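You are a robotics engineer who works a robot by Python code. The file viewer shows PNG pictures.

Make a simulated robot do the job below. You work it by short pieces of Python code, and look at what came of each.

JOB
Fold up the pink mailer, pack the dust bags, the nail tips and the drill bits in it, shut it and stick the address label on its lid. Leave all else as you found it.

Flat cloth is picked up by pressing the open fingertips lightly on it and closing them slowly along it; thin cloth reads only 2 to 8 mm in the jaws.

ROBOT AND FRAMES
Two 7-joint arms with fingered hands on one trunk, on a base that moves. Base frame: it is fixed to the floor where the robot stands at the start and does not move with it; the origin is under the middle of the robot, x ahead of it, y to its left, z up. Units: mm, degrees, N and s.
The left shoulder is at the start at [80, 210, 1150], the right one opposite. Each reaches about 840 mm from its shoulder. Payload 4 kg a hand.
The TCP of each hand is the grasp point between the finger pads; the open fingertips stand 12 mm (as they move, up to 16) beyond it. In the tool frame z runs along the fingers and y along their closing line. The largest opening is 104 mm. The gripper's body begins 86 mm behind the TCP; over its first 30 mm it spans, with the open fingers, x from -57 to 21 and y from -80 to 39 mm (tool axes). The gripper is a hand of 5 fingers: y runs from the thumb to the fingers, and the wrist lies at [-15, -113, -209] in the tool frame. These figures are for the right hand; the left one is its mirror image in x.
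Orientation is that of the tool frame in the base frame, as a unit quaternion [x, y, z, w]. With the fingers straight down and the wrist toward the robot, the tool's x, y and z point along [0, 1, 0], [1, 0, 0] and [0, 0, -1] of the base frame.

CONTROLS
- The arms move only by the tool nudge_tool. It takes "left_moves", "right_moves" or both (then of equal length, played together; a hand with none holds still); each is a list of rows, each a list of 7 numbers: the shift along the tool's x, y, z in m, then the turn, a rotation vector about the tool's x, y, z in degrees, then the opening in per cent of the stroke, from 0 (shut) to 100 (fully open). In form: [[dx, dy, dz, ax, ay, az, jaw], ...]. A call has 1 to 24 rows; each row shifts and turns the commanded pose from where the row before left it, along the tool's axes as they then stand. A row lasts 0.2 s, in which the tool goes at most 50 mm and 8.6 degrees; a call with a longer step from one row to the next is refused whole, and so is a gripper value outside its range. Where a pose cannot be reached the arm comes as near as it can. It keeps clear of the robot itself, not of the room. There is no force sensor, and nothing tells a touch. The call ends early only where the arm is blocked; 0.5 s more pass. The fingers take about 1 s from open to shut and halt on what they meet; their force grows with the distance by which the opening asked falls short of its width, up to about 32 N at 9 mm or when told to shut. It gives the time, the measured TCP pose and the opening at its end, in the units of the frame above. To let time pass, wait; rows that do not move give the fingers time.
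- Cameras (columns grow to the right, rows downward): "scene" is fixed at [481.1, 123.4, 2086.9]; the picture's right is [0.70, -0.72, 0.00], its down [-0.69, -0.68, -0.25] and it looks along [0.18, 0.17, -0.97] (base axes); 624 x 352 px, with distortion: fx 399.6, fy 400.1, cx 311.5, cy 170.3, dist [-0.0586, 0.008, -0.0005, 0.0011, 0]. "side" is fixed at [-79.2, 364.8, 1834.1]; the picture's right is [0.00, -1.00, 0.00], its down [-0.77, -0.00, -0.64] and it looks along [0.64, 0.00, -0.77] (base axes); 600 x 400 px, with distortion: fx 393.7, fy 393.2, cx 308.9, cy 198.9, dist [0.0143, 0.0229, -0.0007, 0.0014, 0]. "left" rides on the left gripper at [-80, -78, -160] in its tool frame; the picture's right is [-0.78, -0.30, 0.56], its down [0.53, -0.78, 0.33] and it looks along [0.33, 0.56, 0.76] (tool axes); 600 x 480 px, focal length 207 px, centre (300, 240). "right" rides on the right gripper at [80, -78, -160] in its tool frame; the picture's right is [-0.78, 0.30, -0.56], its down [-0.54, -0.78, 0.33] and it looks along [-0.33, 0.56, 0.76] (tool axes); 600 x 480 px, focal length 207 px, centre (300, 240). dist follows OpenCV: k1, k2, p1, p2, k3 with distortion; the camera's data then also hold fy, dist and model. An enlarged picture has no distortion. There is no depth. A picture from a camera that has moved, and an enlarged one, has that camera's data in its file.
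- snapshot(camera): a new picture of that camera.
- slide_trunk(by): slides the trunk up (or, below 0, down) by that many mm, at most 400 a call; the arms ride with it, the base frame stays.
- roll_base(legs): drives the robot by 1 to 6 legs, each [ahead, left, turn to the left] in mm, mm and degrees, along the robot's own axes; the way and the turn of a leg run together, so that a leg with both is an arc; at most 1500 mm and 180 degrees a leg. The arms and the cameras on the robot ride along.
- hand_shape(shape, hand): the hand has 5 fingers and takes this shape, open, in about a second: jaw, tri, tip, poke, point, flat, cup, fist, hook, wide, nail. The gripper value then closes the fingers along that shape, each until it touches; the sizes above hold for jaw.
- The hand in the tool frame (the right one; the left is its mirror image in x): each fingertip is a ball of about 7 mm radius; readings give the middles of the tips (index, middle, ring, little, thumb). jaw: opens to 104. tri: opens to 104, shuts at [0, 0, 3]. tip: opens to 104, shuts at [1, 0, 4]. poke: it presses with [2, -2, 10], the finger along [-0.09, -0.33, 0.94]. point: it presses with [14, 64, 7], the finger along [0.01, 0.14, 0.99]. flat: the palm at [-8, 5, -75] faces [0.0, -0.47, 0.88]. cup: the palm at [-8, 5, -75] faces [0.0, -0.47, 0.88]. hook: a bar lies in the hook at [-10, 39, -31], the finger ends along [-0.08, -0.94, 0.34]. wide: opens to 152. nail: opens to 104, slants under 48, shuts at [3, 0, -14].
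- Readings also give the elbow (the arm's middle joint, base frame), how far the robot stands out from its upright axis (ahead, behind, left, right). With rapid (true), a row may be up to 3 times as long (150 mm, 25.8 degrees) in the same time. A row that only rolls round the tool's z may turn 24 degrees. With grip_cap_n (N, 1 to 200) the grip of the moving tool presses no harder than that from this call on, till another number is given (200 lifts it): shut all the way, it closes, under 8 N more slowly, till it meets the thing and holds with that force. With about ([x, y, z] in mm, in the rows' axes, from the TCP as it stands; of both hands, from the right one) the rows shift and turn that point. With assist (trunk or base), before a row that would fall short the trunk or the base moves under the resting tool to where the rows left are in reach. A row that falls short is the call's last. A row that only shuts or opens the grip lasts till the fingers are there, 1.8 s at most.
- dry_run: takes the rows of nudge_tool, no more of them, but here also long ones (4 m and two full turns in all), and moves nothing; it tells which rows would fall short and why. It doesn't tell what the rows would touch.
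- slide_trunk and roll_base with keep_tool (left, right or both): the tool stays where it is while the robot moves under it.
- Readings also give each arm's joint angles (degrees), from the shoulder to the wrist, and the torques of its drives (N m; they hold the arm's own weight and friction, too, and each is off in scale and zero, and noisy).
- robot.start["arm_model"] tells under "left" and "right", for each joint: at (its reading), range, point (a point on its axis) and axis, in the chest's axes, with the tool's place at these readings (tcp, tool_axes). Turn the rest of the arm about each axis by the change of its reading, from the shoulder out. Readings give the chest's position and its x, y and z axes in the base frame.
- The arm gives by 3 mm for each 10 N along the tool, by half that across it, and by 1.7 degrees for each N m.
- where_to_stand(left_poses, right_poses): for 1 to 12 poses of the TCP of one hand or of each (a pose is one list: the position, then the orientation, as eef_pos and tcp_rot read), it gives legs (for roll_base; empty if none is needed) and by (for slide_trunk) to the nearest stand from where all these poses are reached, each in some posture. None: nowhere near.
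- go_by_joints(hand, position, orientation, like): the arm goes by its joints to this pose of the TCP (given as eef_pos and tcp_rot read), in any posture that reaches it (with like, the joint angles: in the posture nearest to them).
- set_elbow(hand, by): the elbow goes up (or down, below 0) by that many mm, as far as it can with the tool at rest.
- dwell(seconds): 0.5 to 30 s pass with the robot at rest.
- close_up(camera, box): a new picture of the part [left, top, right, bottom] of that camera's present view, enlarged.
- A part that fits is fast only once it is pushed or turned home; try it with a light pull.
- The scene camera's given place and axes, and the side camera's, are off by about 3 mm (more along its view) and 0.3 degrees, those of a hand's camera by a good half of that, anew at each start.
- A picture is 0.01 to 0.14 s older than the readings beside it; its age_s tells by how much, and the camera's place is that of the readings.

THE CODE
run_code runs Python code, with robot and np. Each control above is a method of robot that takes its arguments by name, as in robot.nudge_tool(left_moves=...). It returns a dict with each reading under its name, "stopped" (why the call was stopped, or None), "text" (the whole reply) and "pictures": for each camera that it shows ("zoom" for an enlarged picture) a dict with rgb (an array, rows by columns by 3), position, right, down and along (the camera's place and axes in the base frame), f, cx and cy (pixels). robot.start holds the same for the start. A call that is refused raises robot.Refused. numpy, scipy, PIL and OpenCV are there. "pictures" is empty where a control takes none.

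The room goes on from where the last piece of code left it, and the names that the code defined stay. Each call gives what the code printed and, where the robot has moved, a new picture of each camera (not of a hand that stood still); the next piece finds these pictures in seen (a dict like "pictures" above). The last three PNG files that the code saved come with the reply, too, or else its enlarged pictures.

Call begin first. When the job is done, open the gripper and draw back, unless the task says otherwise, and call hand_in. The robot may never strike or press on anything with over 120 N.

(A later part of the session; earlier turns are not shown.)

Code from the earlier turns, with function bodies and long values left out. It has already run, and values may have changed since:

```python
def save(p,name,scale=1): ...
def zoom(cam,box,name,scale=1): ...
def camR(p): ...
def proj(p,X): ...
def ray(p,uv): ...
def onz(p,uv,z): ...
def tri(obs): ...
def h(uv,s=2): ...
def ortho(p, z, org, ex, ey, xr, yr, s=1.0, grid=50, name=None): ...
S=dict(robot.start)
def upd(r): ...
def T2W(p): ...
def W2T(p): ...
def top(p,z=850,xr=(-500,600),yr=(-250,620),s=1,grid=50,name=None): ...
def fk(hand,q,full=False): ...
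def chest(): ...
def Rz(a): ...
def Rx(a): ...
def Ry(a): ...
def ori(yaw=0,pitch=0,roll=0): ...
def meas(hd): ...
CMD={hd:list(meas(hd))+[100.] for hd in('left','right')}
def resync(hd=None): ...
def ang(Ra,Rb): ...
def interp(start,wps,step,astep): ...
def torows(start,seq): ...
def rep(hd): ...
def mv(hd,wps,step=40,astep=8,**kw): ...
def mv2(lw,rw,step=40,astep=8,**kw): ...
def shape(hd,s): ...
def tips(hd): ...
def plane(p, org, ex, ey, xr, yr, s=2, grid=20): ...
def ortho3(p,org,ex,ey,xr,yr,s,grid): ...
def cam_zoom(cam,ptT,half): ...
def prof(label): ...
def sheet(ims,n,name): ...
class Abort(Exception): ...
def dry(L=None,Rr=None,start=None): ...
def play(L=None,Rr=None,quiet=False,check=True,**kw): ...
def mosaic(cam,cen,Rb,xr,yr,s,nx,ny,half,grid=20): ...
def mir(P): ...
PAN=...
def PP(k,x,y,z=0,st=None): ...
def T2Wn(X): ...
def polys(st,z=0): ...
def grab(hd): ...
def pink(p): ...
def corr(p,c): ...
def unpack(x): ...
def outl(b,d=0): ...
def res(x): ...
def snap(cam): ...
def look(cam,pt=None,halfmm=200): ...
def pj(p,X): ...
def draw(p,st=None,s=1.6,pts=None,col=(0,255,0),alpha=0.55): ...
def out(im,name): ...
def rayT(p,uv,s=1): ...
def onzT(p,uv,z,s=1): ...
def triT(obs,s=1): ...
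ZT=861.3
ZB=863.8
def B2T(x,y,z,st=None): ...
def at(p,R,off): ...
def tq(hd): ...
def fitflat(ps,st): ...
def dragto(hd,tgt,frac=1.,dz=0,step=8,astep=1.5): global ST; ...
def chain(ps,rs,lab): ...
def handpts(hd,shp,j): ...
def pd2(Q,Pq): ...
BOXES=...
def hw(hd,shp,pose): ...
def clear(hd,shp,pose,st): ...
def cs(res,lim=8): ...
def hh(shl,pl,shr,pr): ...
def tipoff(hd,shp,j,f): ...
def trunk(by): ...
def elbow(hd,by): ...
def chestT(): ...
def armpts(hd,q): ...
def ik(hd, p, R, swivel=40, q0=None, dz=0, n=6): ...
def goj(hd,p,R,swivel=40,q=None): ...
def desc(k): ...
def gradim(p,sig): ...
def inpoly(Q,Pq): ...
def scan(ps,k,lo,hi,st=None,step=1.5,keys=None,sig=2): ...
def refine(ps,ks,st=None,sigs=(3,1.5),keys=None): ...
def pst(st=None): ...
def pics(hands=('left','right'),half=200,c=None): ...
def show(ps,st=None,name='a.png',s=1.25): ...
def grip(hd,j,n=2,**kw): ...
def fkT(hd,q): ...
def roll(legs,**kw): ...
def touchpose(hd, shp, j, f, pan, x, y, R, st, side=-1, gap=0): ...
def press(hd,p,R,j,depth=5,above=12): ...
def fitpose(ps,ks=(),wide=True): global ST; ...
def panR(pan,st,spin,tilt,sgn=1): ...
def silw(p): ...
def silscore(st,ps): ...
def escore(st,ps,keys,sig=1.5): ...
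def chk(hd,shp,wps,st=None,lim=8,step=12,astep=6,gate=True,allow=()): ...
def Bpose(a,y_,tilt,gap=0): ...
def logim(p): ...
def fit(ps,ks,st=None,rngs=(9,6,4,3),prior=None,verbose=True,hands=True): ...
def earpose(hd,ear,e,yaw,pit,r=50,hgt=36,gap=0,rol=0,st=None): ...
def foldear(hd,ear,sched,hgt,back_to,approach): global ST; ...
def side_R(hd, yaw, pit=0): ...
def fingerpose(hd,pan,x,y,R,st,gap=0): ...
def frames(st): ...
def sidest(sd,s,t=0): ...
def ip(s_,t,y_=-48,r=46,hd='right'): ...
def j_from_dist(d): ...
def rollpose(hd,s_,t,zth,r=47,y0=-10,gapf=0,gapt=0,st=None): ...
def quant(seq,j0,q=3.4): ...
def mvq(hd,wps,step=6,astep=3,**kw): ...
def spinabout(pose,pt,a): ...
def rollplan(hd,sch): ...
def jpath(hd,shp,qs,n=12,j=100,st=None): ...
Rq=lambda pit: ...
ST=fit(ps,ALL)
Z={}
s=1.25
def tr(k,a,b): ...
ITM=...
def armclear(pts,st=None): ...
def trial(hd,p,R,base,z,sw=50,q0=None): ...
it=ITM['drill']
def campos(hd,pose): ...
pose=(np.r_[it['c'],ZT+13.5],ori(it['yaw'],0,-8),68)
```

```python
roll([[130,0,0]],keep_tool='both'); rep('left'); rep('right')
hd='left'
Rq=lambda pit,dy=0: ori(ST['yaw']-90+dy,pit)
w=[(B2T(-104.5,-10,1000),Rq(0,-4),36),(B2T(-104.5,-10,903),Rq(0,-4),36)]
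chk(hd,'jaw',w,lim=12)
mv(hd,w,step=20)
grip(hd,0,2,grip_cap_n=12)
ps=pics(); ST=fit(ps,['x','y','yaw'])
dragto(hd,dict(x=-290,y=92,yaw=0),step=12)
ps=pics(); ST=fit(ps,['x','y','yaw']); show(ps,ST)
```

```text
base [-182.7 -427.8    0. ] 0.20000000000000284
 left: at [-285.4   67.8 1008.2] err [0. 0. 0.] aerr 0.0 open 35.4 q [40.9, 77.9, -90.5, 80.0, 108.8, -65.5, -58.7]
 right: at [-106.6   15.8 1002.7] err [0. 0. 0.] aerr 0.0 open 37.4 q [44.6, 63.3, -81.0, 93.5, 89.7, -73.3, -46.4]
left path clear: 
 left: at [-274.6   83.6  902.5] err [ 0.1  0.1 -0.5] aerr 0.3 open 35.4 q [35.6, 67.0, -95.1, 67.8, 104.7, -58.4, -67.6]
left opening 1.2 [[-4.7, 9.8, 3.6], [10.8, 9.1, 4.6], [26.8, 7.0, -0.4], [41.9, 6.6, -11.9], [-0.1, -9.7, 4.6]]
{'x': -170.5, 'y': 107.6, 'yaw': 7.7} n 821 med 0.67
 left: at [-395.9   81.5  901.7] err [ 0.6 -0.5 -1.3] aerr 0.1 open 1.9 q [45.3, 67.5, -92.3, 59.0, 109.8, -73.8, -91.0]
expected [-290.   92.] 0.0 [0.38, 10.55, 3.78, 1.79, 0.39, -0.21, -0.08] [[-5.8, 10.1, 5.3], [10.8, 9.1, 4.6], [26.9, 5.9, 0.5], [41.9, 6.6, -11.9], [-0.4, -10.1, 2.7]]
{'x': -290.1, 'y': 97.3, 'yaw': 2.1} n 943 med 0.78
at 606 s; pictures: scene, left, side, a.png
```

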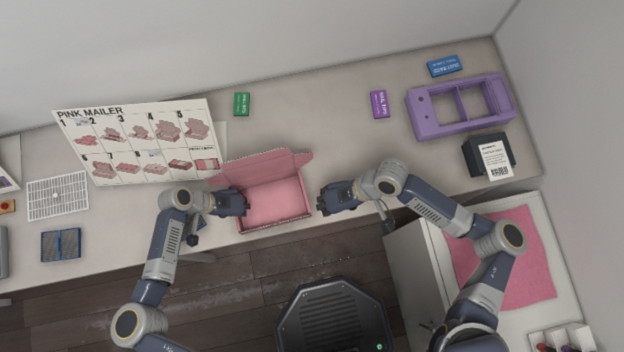

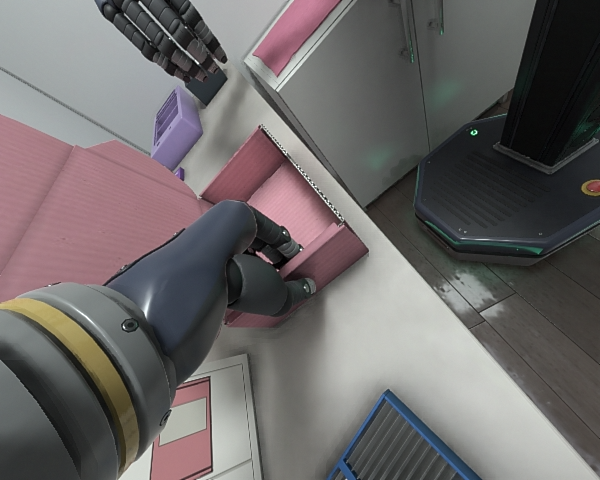

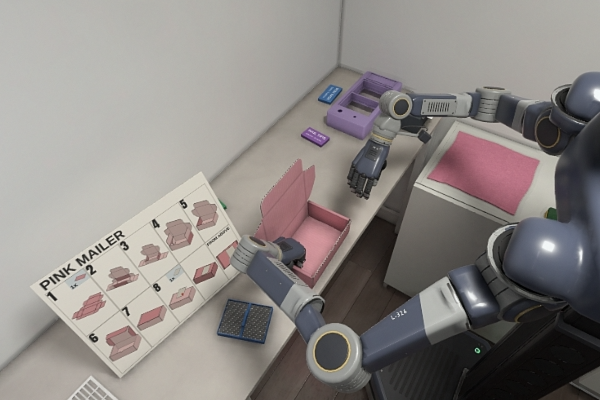

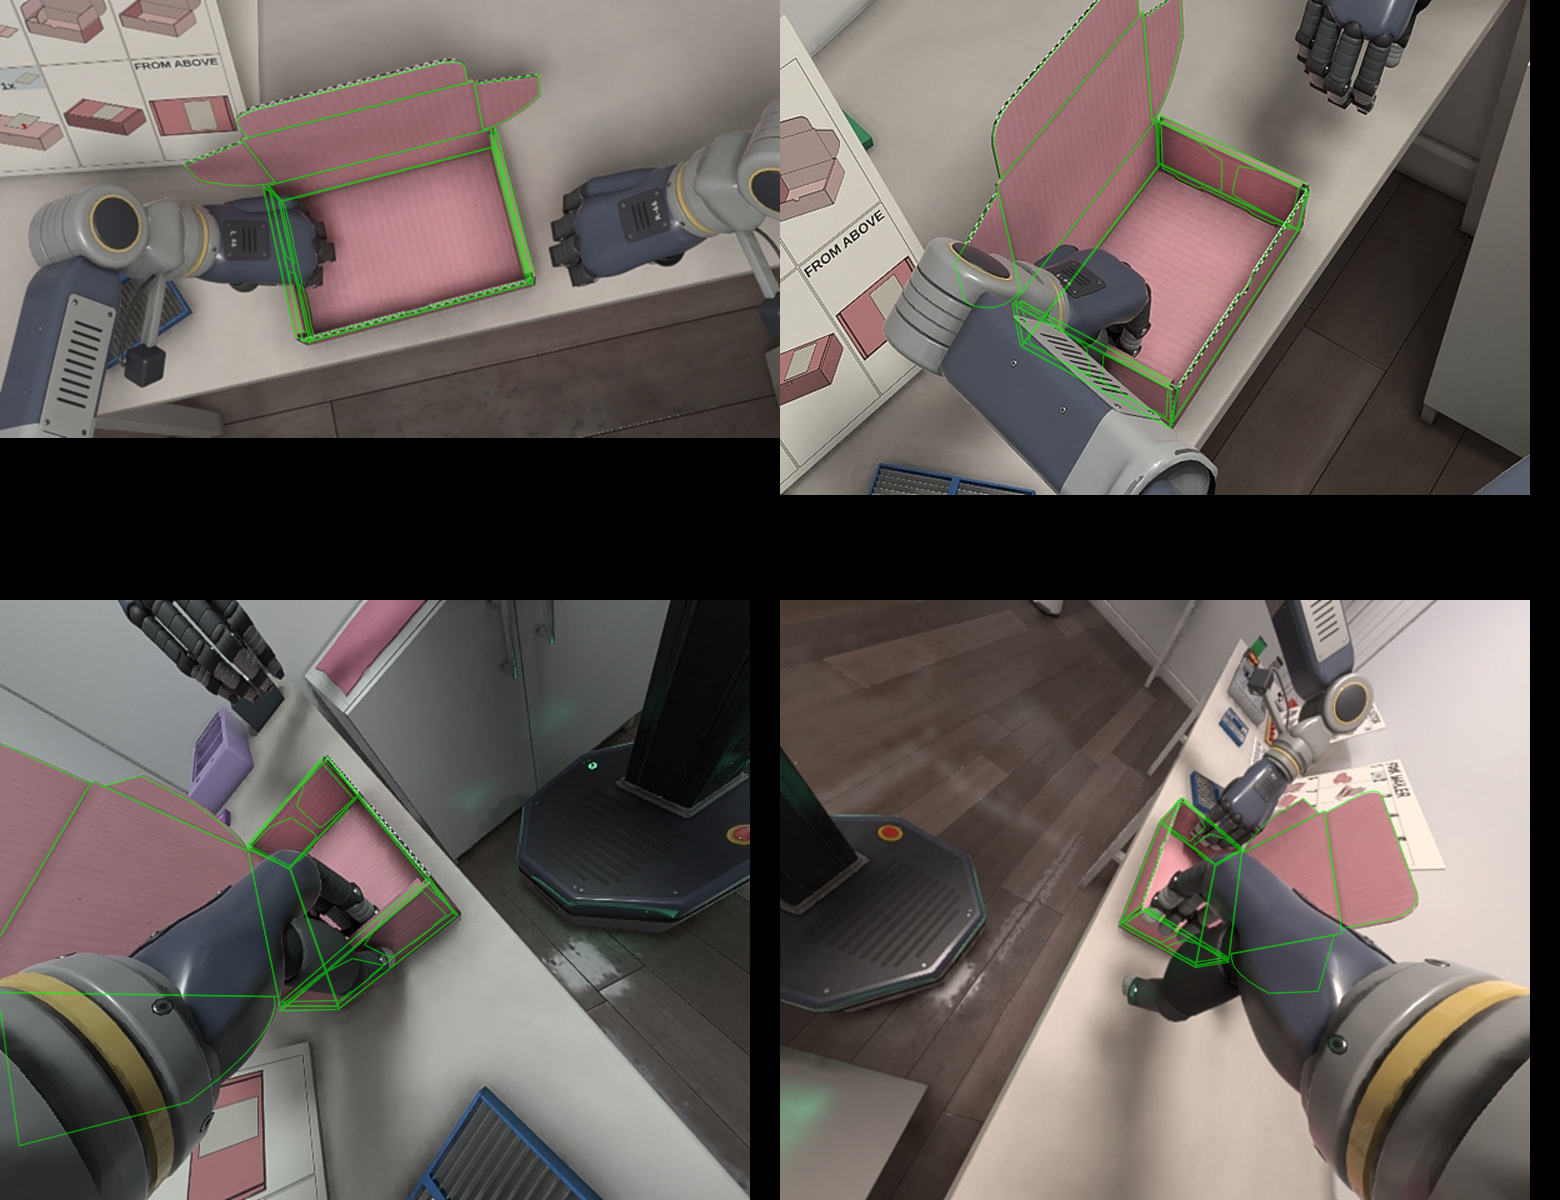

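```python
hd='left'
grip(hd,36,2,grip_cap_n=200)
p,R,j=CMD[hd]
mv(hd,[(p+[0,0,40],R,j),(p+[-5,-15,105],R,j)],step=20)
mv(hd,[([-520,-90,1010],ori(-90),36)],step=30)
print(S['stands out'])
for q in ([70,35,-60,75,80,-55,-50],[60,15,-30,45,40,-30,-20],[40,10,-10,25,20,-10,0]):
    p,R=fkT(hd,q); print(p.round(),armpts(hd,q).round().tolist())
jpath(hd,'jaw',[[95,40,-70,80,80,-55,-50],[95,15,-30,35,40,-20,-20]],j=36)
```

```text
left opening 37.2 [[-6.2, 25.7, 4.0], [10.8, 26.1, 3.7], [28.0, 26.0, 0.3], [41.2, 29.1, -11.4], [0.3, -27.0, 3.5]]
 left: at [-401.1   67.4 1007.4] err [ 0.4  0.4 -0.6] aerr 0.2 open 37.2 q [51.1, 77.6, -87.9, 72.0, 113.9, -80.0, -80.3]
 left: at [-520.4  -89.2 1010.4] err [-0.4  0.8  0.4] aerr 0.2 open 37.2 q [90.3, 77.0, -93.5, 96.2, 113.7, -84.8, -86.4]
[507.0, 270.0, 562.0, 486.0]
[-491.  130.  934.] [[-392.0, -350.0, 1291.0], [-552.0, -311.0, 1040.0], [-612.0, -19.0, 1077.0]]
[-591.    9.  651.] [[-392.0, -350.0, 1291.0], [-450.0, -329.0, 997.0], [-603.0, -111.0, 856.0]]
[-527.  -87.  534.] [[-392.0, -350.0, 1291.0], [-416.0, -327.0, 992.0], [-517.0, -169.0, 758.0]]
   [-545.  -21.  993.] [[-661.0, -381.0, 1161.0], [-661.0, -82.0, 1192.0]]
   [-588.   29.  974.] [[-625.0, -385.0, 1104.0], [-686.0, -95.0, 1152.0]]
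   [-640.   51.  940.] [[-577.0, -386.0, 1057.0], [-702.0, -116.0, 1098.0]]
   [-762.    8.  855.] [[-538.0, -381.0, 1030.0], [-747.0, -165.0, 1019.0]]
   [-805.  -94.  731.] [[-495.0, -374.0, 1010.0], [-743.0, -230.0, 917.0]]
   [-746. -208.  600.] [[-451.0, -366.0, 997.0], [-678.0, -292.0, 813.0]]
clear table:-9(ring)
at 612 s; pictures: scene, left, side
```

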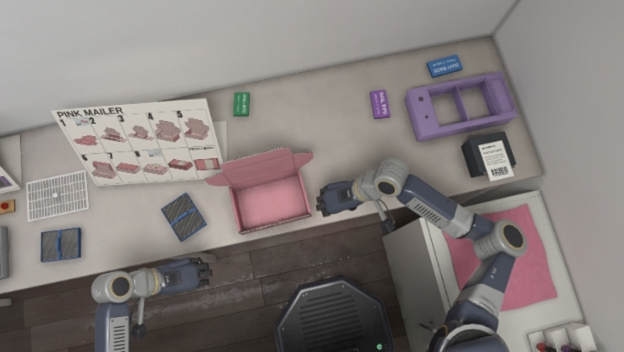

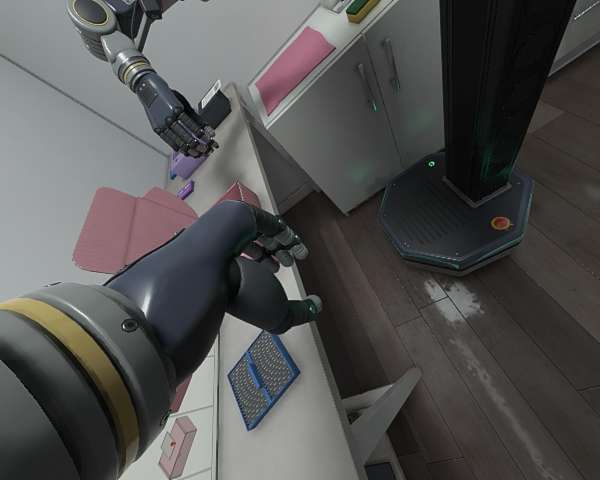

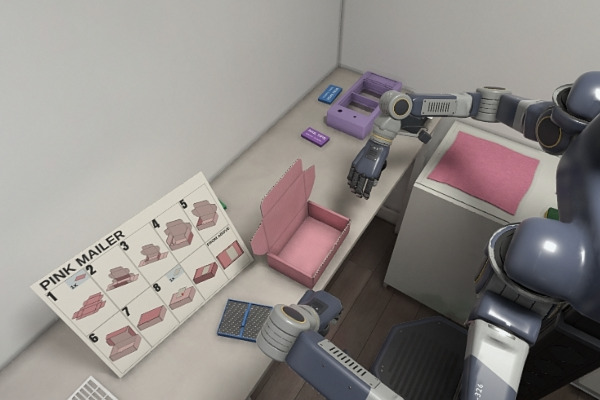

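```python
mv('left',[([-650,-130,1060],ori(-65),36)],step=30)
print(W2T(S['left_elbow']))
mv('right',[([60,60,1030],ori(45),68)],step=30)
print(W2T(S['right_elbow']), S['stands out'])
trunk(-40)
roll([[120,-12,0]])
rep('left');rep('right'); print(S['stands out'])
```

```text
left: at [-650.9 -129.6 1060.1] err [-0.9  0.4  0.1] aerr 0.3 open 37.2 q [106.0, 82.6, -86.8, 86.1, 119.3, -89.7, -85.0]
[-672.9 -450.5 1253.4]
 right: at [  59.8   60.  1029.3] err [-0.2 -0.  -0.7] aerr 0.3 open 71.6 q [69.4, 63.7, -77.9, 98.6, 78.5, -69.9, -22.0]
[ 285.1 -270.  1156. ] [559.0, 270.0, 634.0, 540.0]
 left: at [-650.  -128.4 1018.8] err [-0.   1.6 -1.2] aerr 0.3 open 37.2 q [106.0, 82.8, -87.2, 86.1, 119.5, -89.4, -85.2]
 right: at [ 59.8  59.5 987. ] err [-0.2 -0.5 -3. ] aerr 0.3 open 71.6 q [69.6, 64.0, -78.8, 98.5, 78.8, -69.0, -22.1]
base [-171.2 -305.5    0. ] 0.30000000000000426
 left: at [-639.9   -9.1 1020.3] err [0. 0. 0.] aerr 0.0 open 37.2 q [106.1, 82.7, -87.1, 86.1, 119.6, -89.4, -85.3]
 right: at [ 69.7 181.5 988.6] err [0. 0. 0.] aerr 0.0 open 71.6 q [69.6, 64.0, -78.9, 98.5, 78.8, -69.0, -22.1]
[559.0, 270.0, 635.0, 541.0]
at 619 s; pictures: scene, right, left, side
```

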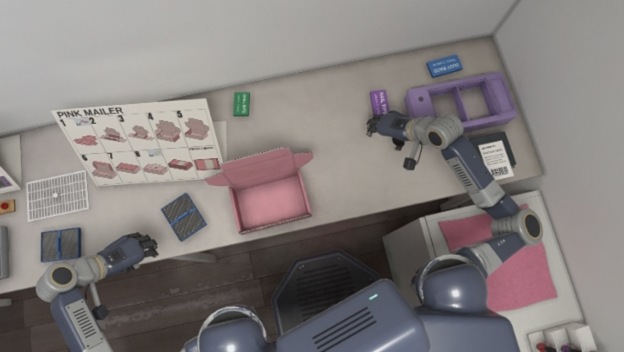

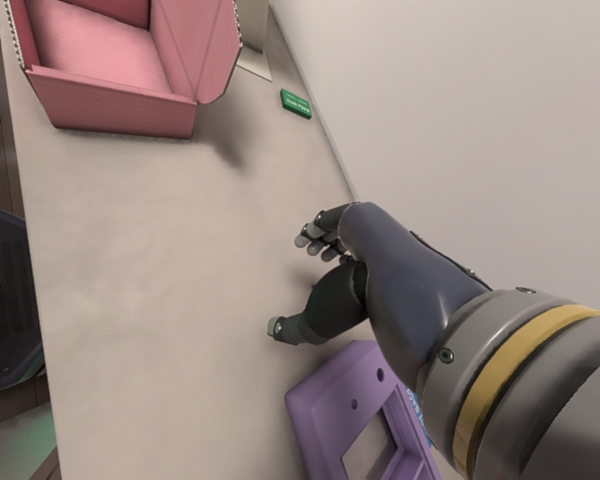

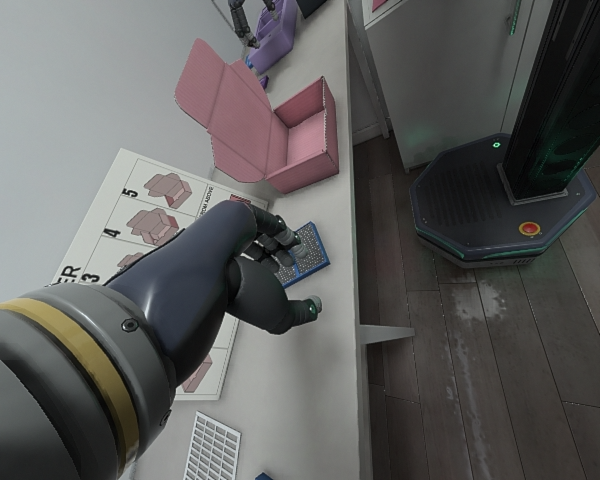

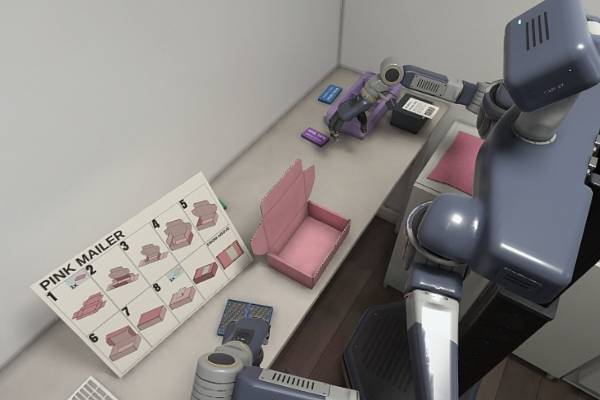

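```python
roll([[105,0,0]])
hd='right'; it=ITM['bags']
Rg=ori(it['yaw'])
pa=np.r_[it['c'],ZT+12.5]
trial(hd,pa,Rg,(-171,-200),1250,60)
w=[([200,330,1000],ori(20),66),(pa+[0,0,95],Rg,66),(pa+[0,0,45],Rg,66)]
chk(hd,'jaw',w,lim=30)
mv(hd,w,step=25)
print(W2T(S['right_elbow']),cs(armclear(armpts(hd,S['right_joint angles'])),80))
def ibox(it,z0=ZT):
    R=Rz(it['yaw']); P=np.array([[sx*it['l']/2,sy*it['w']/2,0] for sx,sy in ((1,1),(-1,1),(-1,-1),(1,-1))])@R.T+np.r_[it['c'],z0]
    return np.vstack([P,P+[0,0,it['h']]])
c=np.r_[it['c'],875]
ps=[look('scene',c,90),look('side',c,90),look('right',c,90),look('right')]
sheet([draw(p,None,1.25,pts=np.vstack([ibox(it),tips(hd)])) for p in ps],2,'a.png')
```

```text
base [-172.7 -202.7    0. ] 0.4000000000000057
(-171, -200) 1250 q [ 49.  69. -63.  19.  85. -50. -47.] e 0.0 sw 60 elb [ 257.   54. 1134.] 
right path clear: wall:15(middle) housing:25(thumb)
 right: at [375.6 427.1 919.4] err [ 2.1 -1.4  0.6] aerr 0.2 open 69.7 q [51.7, 71.6, -63.9, 25.2, 82.6, -53.6, -41.3]
[ 266.3   44.6 1151.1]
at 625 s; pictures: scene, right, left, side, a.png
```

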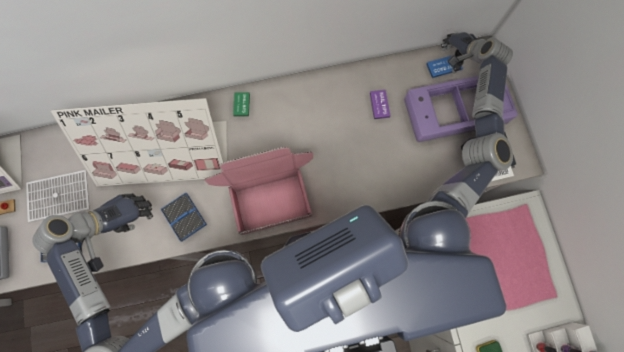

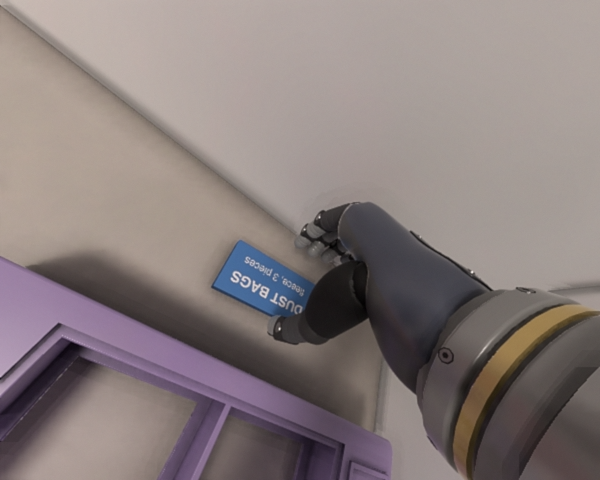

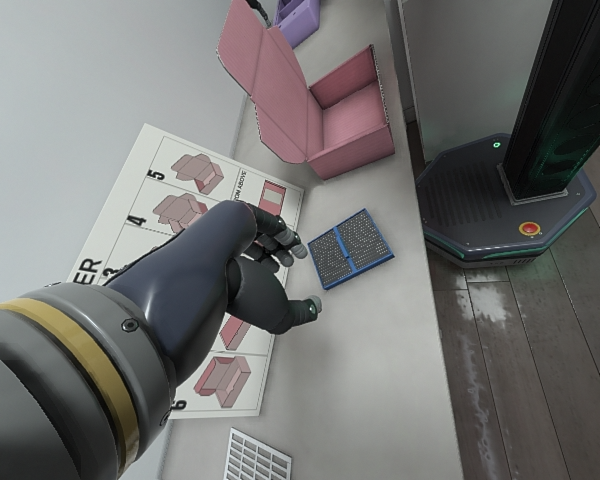

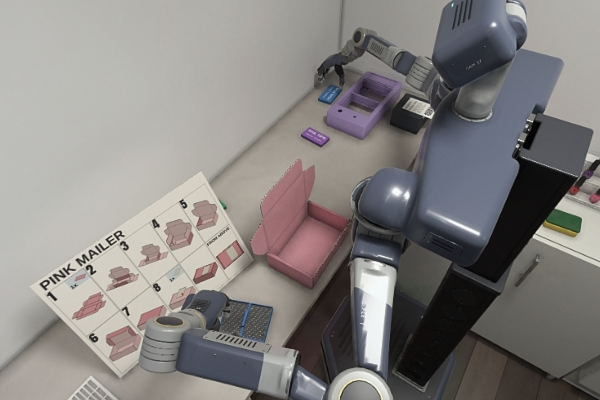

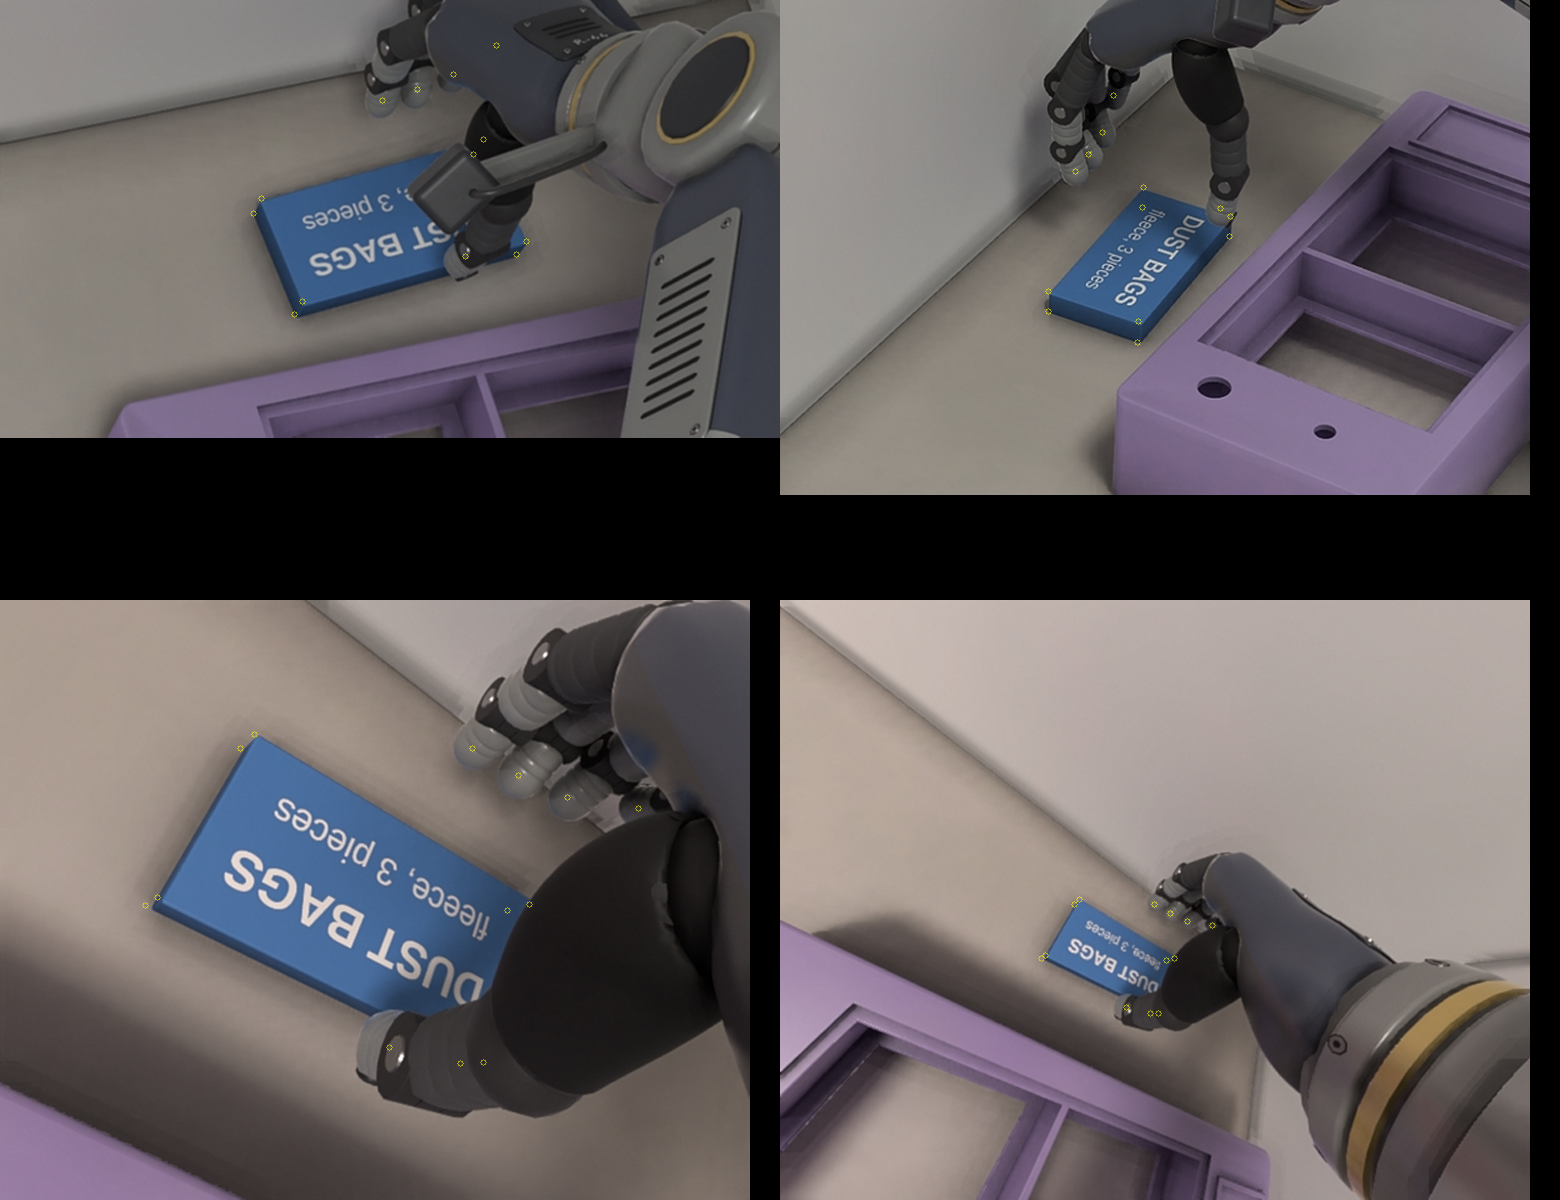

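```python
hd='right'
def pick(hd,it,R,jo=66,dz=11.5,cap=12):
    pa=np.r_[it['c'],ZT+dz]; p,_=meas(hd); off=(p-CMD[hd][0])*[1,1,0]
    mv(hd,[(pa-off+[0,0,10],R,jo)],step=12,quiet=True); t0=np.array(tq(hd))
    mv(hd,[(pa-off,R,jo)],step=4); print('dtq',(np.array(tq(hd))-t0).round(1),tips(hd)[:,2].round(1))
    grip(hd,0,2,grip_cap_n=cap); print(tips(hd)[:,2].round(1))
    p,R,j=CMD[hd]; mv(hd,[(p+[0,0,24],R,0)],step=8)
pick(hd,it,Rg)
c=np.r_[it['c'],890]
ps=[look('scene',c,90),look('side',c,90),look('right',c,90),look('right')]
sheet([draw(p,None,1.25,pts=np.vstack([ibox(it,ZT+24)])) for p in ps],2,'a.png')
```

```text
right: at [372.1 430.  873.7] err [0.6 0.1 0.9] aerr 0.2 open 69.7 q [46.9, 69.2, -60.6, 15.8, 84.2, -49.5, -49.1]
dtq [-0.2 -0.3  0.2 -0.2  0.1  0.1 -0. ] [869.4 869.7 873.9 886.8 870.3]
right opening 48.3 [[6.5, 30.1, 4.0], [-11.0, 29.9, 3.7], [-28.8, 29.9, -0.4], [-41.8, 26.5, -12.3], [1.0, -35.4, 2.6]]
[869.7 870.1 874.2 886.2 871.2]
 right: at [372.  430.6 897.3] err [0.5 0.6 0.5] aerr 0.2 open 47.9 q [49.5, 70.0, -61.7, 21.6, 81.9, -51.7, -44.1]
at 630 s; pictures: scene, right, side, a.png
```

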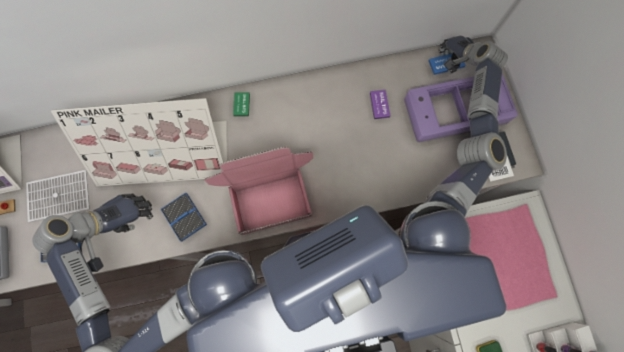

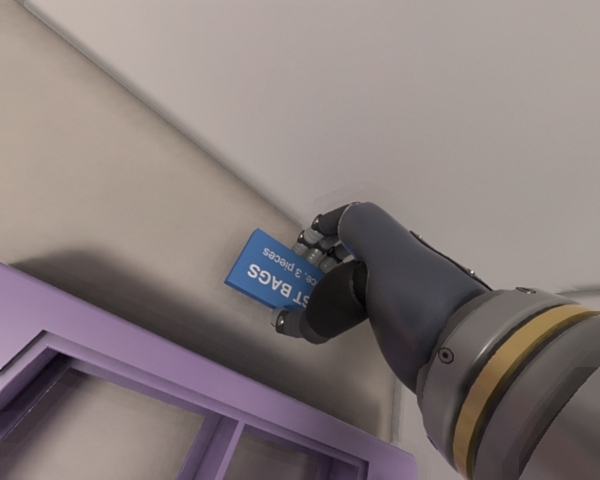

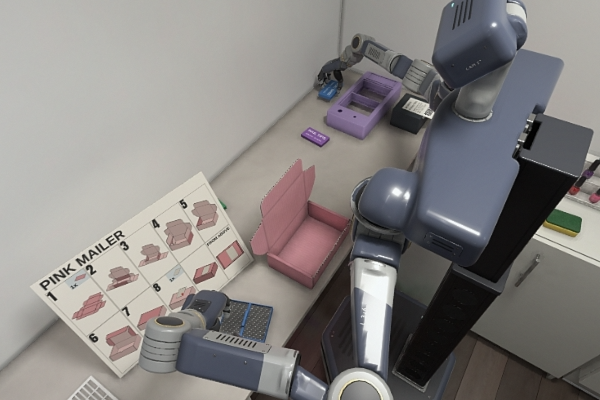

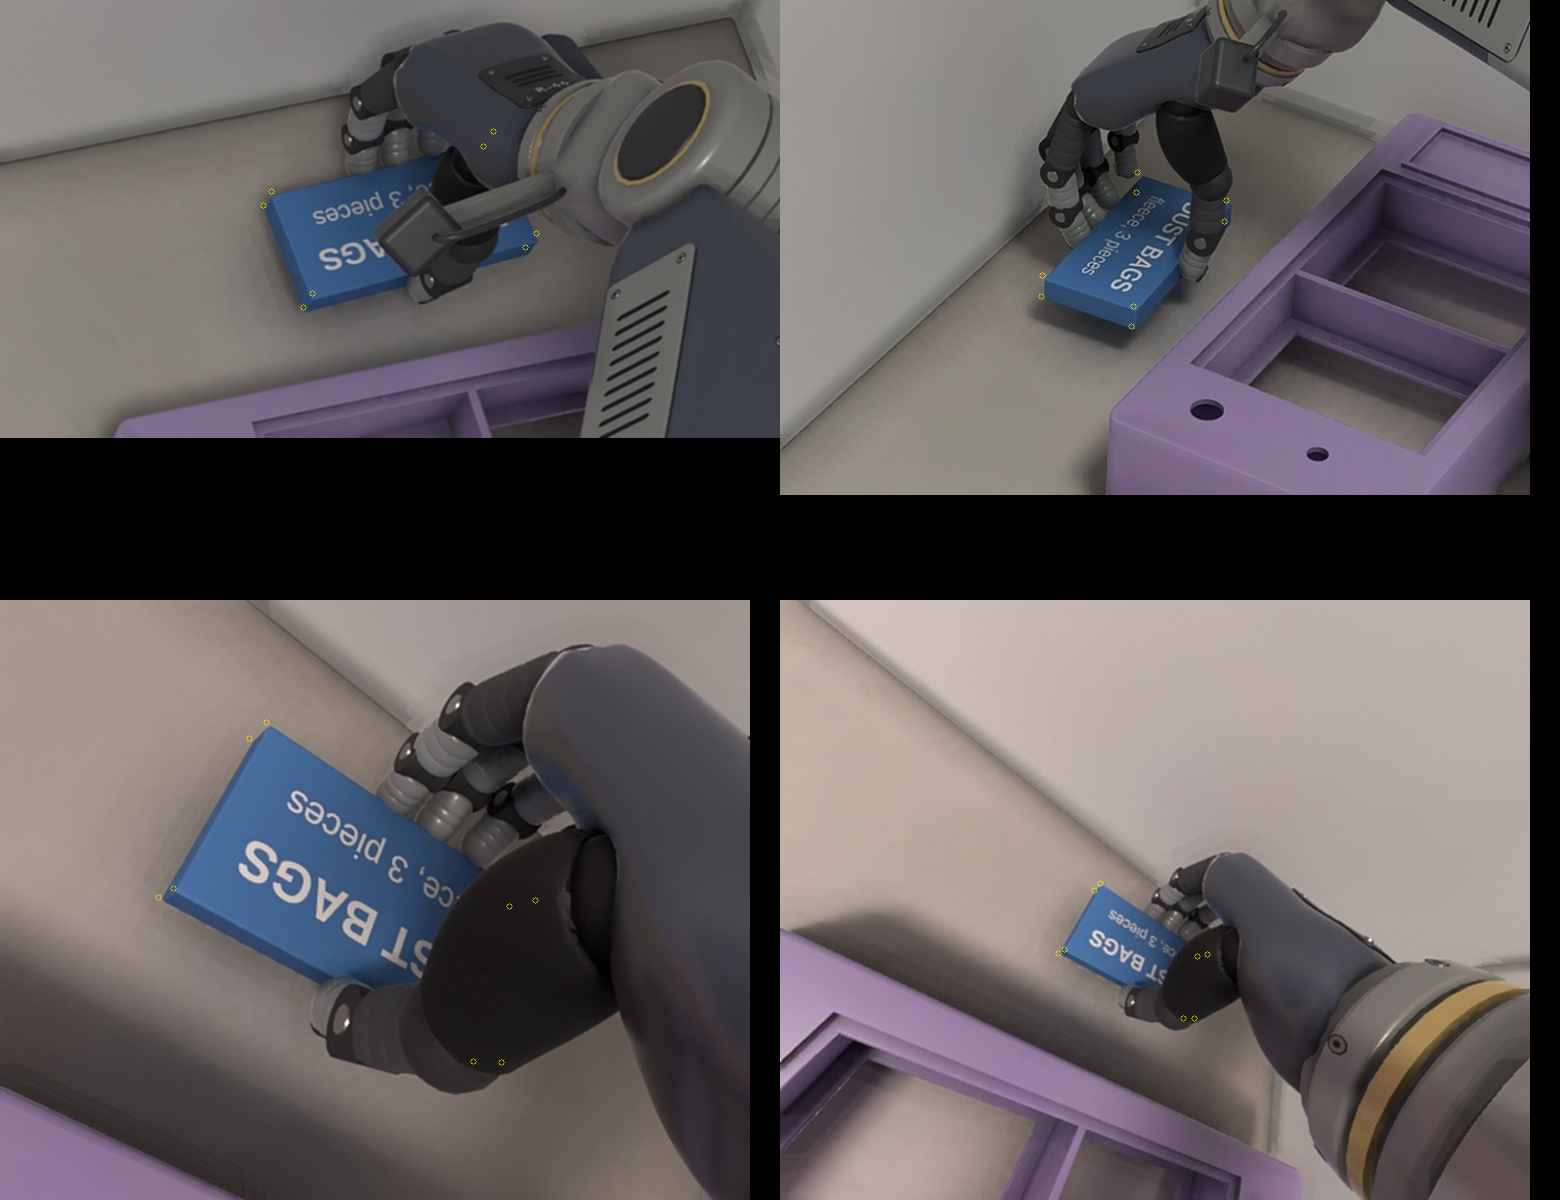

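```python
hd='right'
w=[([372,428,908],Rg,0),([130,425,908],Rg,0),([40,330,915],ori(35),0)]
chk(hd,'jaw',[(a,b,50) for a,b,c in w],lim=25)
mv(hd,w,step=20,astep=5)
roll([[-80,0,0]])
trunk(40)
Rb_=ori(ST['yaw']+90)
w=[([-20,110,960],ori(75),0),(B2T(150,-6,968),Rb_,0),(B2T(-46,-1,968),Rb_,0),(B2T(-46,-1,935),Rb_,0)]
chk(hd,'jaw',[(a,b,50) for a,b,c in w],lim=25)
mv(hd,w,step=20,astep=5)
print(S['right_opening'])
ps=pics(); ST=fit(ps,['x','y','yaw']); show(ps,ST)
```

```text
right path clear: wall:18(middle) housing:24(thumb)
 right: at [ 40.6 329.7 916.6] err [ 0.6 -0.3  1.6] aerr 0.2 open 47.7 q [61.6, 60.0, -87.5, 90.5, 65.3, -55.6, -8.5]
base [-171.7 -282.6    0. ] 0.4000000000000057
 left: at [-639.6   17.2 1059.9] err [ 0.  -0.6  0. ] aerr 0.2 open 37.2 q [106.1, 82.8, -87.0, 86.1, 119.6, -89.4, -85.2]
 right: at [ 41.3 250.5 954.1] err [ 0.7  0.4 -0.8] aerr 0.0 open 47.6 q [61.7, 59.9, -87.4, 90.5, 65.2, -55.8, -8.7]
right path clear: pL:11(middle-) iL:11(middle-) sL:13(middle+) tuck:18(wrist+) eBL:19(ring+) lid:20(little+) dR:21(little+) dL:22(little+) eFL:22(index+)
 right: at [-336.5   94.7  933.8] err [-0.4  0.1 -1.2] aerr 0.3 open 47.7 q [4.1, 59.4, -85.9, 80.9, 70.6, -53.4, -19.3]
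47.7
{'x': -290.0, 'y': 96.7, 'yaw': 2.2} n 868 med 0.9
at 645 s; pictures: scene, right, left, side, a.png
```

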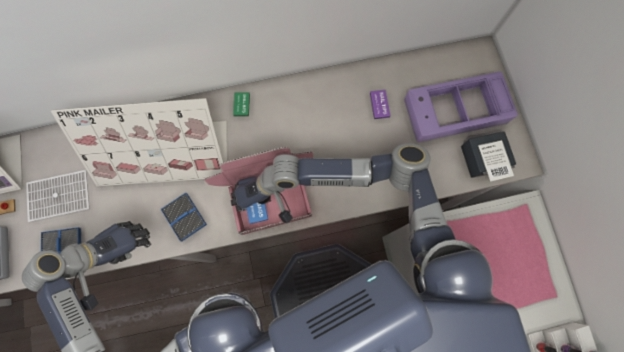

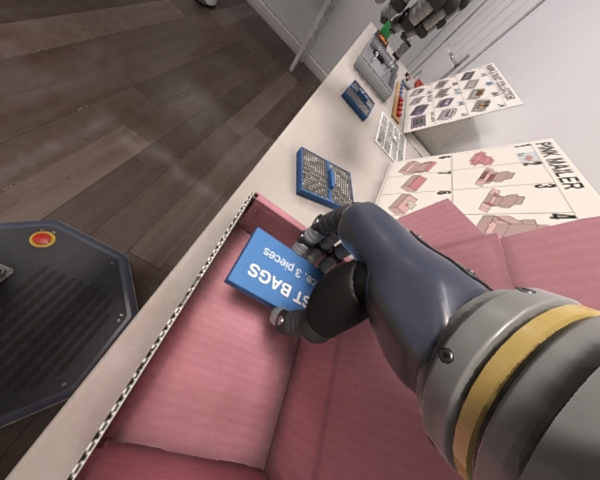

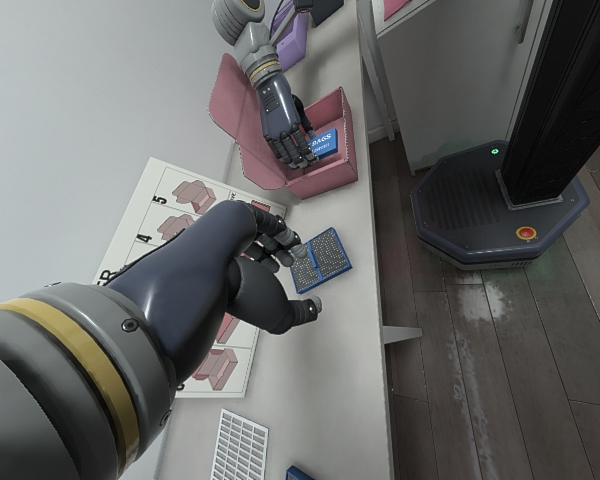

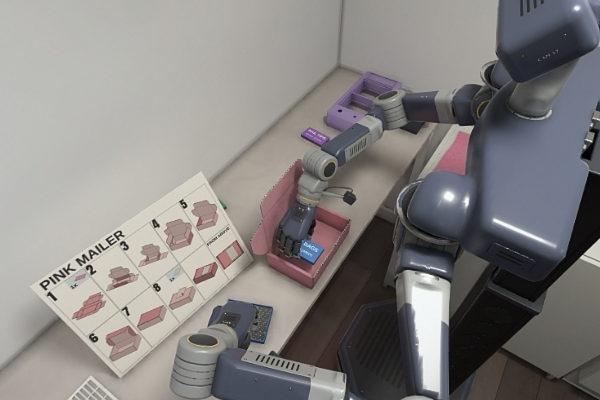

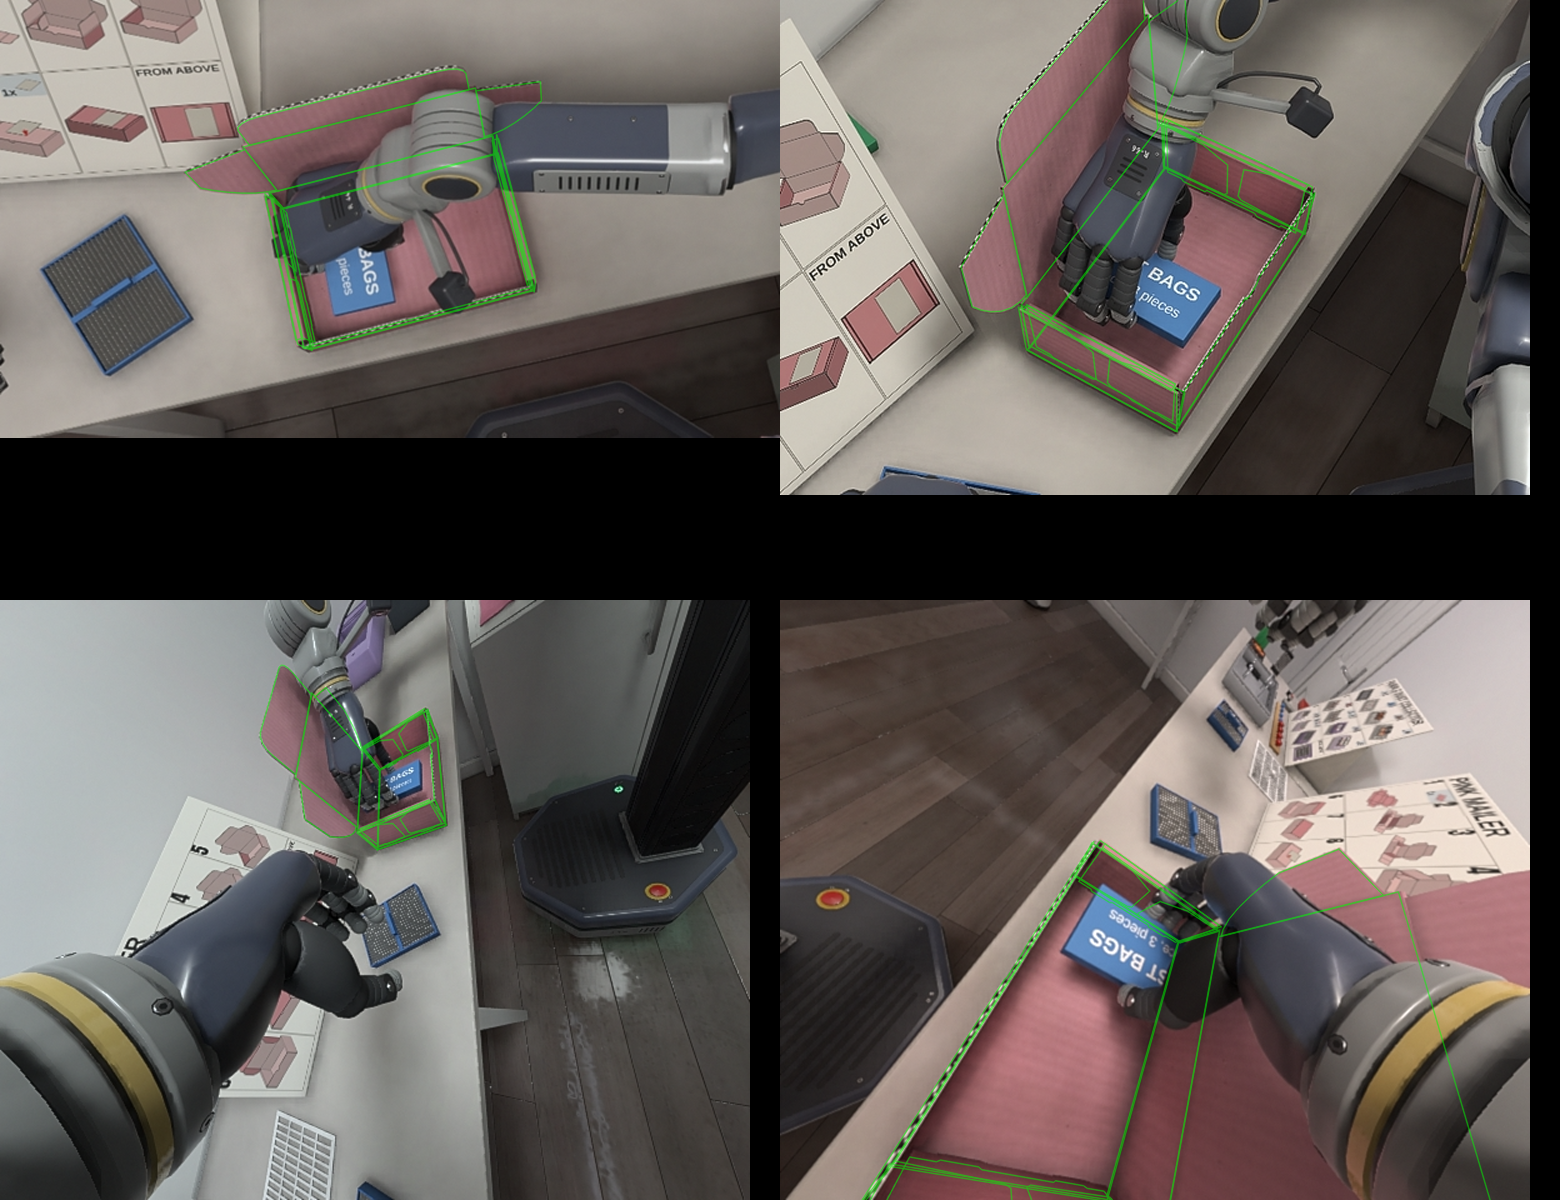

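```python
hd='right'
for x in (-46,-40,-36):
    print(x,cs(clear(hd,'jaw',(B2T(x,4,ZB+12.5),Rb_,57),ST),14))
def place(hd,p,R,jo,up=95):
    mv(hd,[(p+[0,0,14],R,0)],step=12,quiet=True); t0=np.array(tq(hd))
    mv(hd,[(p,R,0)],step=4); print('dtq',(np.array(tq(hd))-t0).round(1))
    grip(hd,jo,2,grip_cap_n=200)
    mv(hd,[(p+[0,0,20],R,jo)],step=7,quiet=True); mv(hd,[(p+[0,0,up],R,jo)],step=20)
mv(hd,[(B2T(-38,4,930),Rb_,0)],step=10,quiet=True)
place(hd,B2T(-38,4,ZB+12),Rb_,57)
mv(hd,[(B2T(150,-15,975),Rb_,64)],step=30)
ps=pics(); ST=fit(ps,['x','y','yaw']); show(ps,ST)
```

```text
-46 iL:-9(middle-) eBL:-8(middle+) sL:-5(middle+) pL:-4(middle+) base:2(index+) eFL:4(index+) table:4(index) tuck:7(wrist+) lid:11(wrist+) B:12(little+)
-40 iL:-4(middle-) eBL:-3(middle+) sL:1(middle+) pL:1(middle+) base:2(index+) table:4(index) tuck:7(wrist+) eFL:10(index+) lid:11(wrist+) B:12(little+)
-36 iL:-0(middle-) eBL:1(middle+) base:2(index+) pL:4(middle+) table:4(index) sL:5(middle+) tuck:7(wrist+) lid:11(wrist+) B:12(little+) eFL:14(index+)
 right: at [-328.2   98.2  876.4] err [-0.2 -1.   0.6] aerr 0.3 open 47.7 q [4.8, 53.8, -88.6, 74.6, 70.3, -47.6, -26.6]
dtq [ 0.3 -1.  -0.7 -0.5 -0.1 -0.3 -0.1]
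right opening 61.5 [[6.4, 35.9, 3.2], [-10.9, 36.3, 4.0], [-26.4, 35.1, 0.0], [-41.8, 32.1, -12.5], [-0.6, -39.7, 3.4]]
 right: at [-327.3   97.5  969.5] err [ 0.8 -1.7 -1.3] aerr 0.3 open 60.5 q [5.7, 62.5, -83.3, 84.4, 72.7, -57.7, -18.1]
 right: at [-138.5   87.9  975.6] err [1.  0.4 0.6] aerr 0.2 open 66.5 q [46.7, 59.7, -92.5, 106.1, 81.3, -65.0, -36.7]
{'x': -291.2, 'y': 96.9, 'yaw': 2.2} n 1243 med 0.93
at 654 s; pictures: scene, right, side, a.png
```

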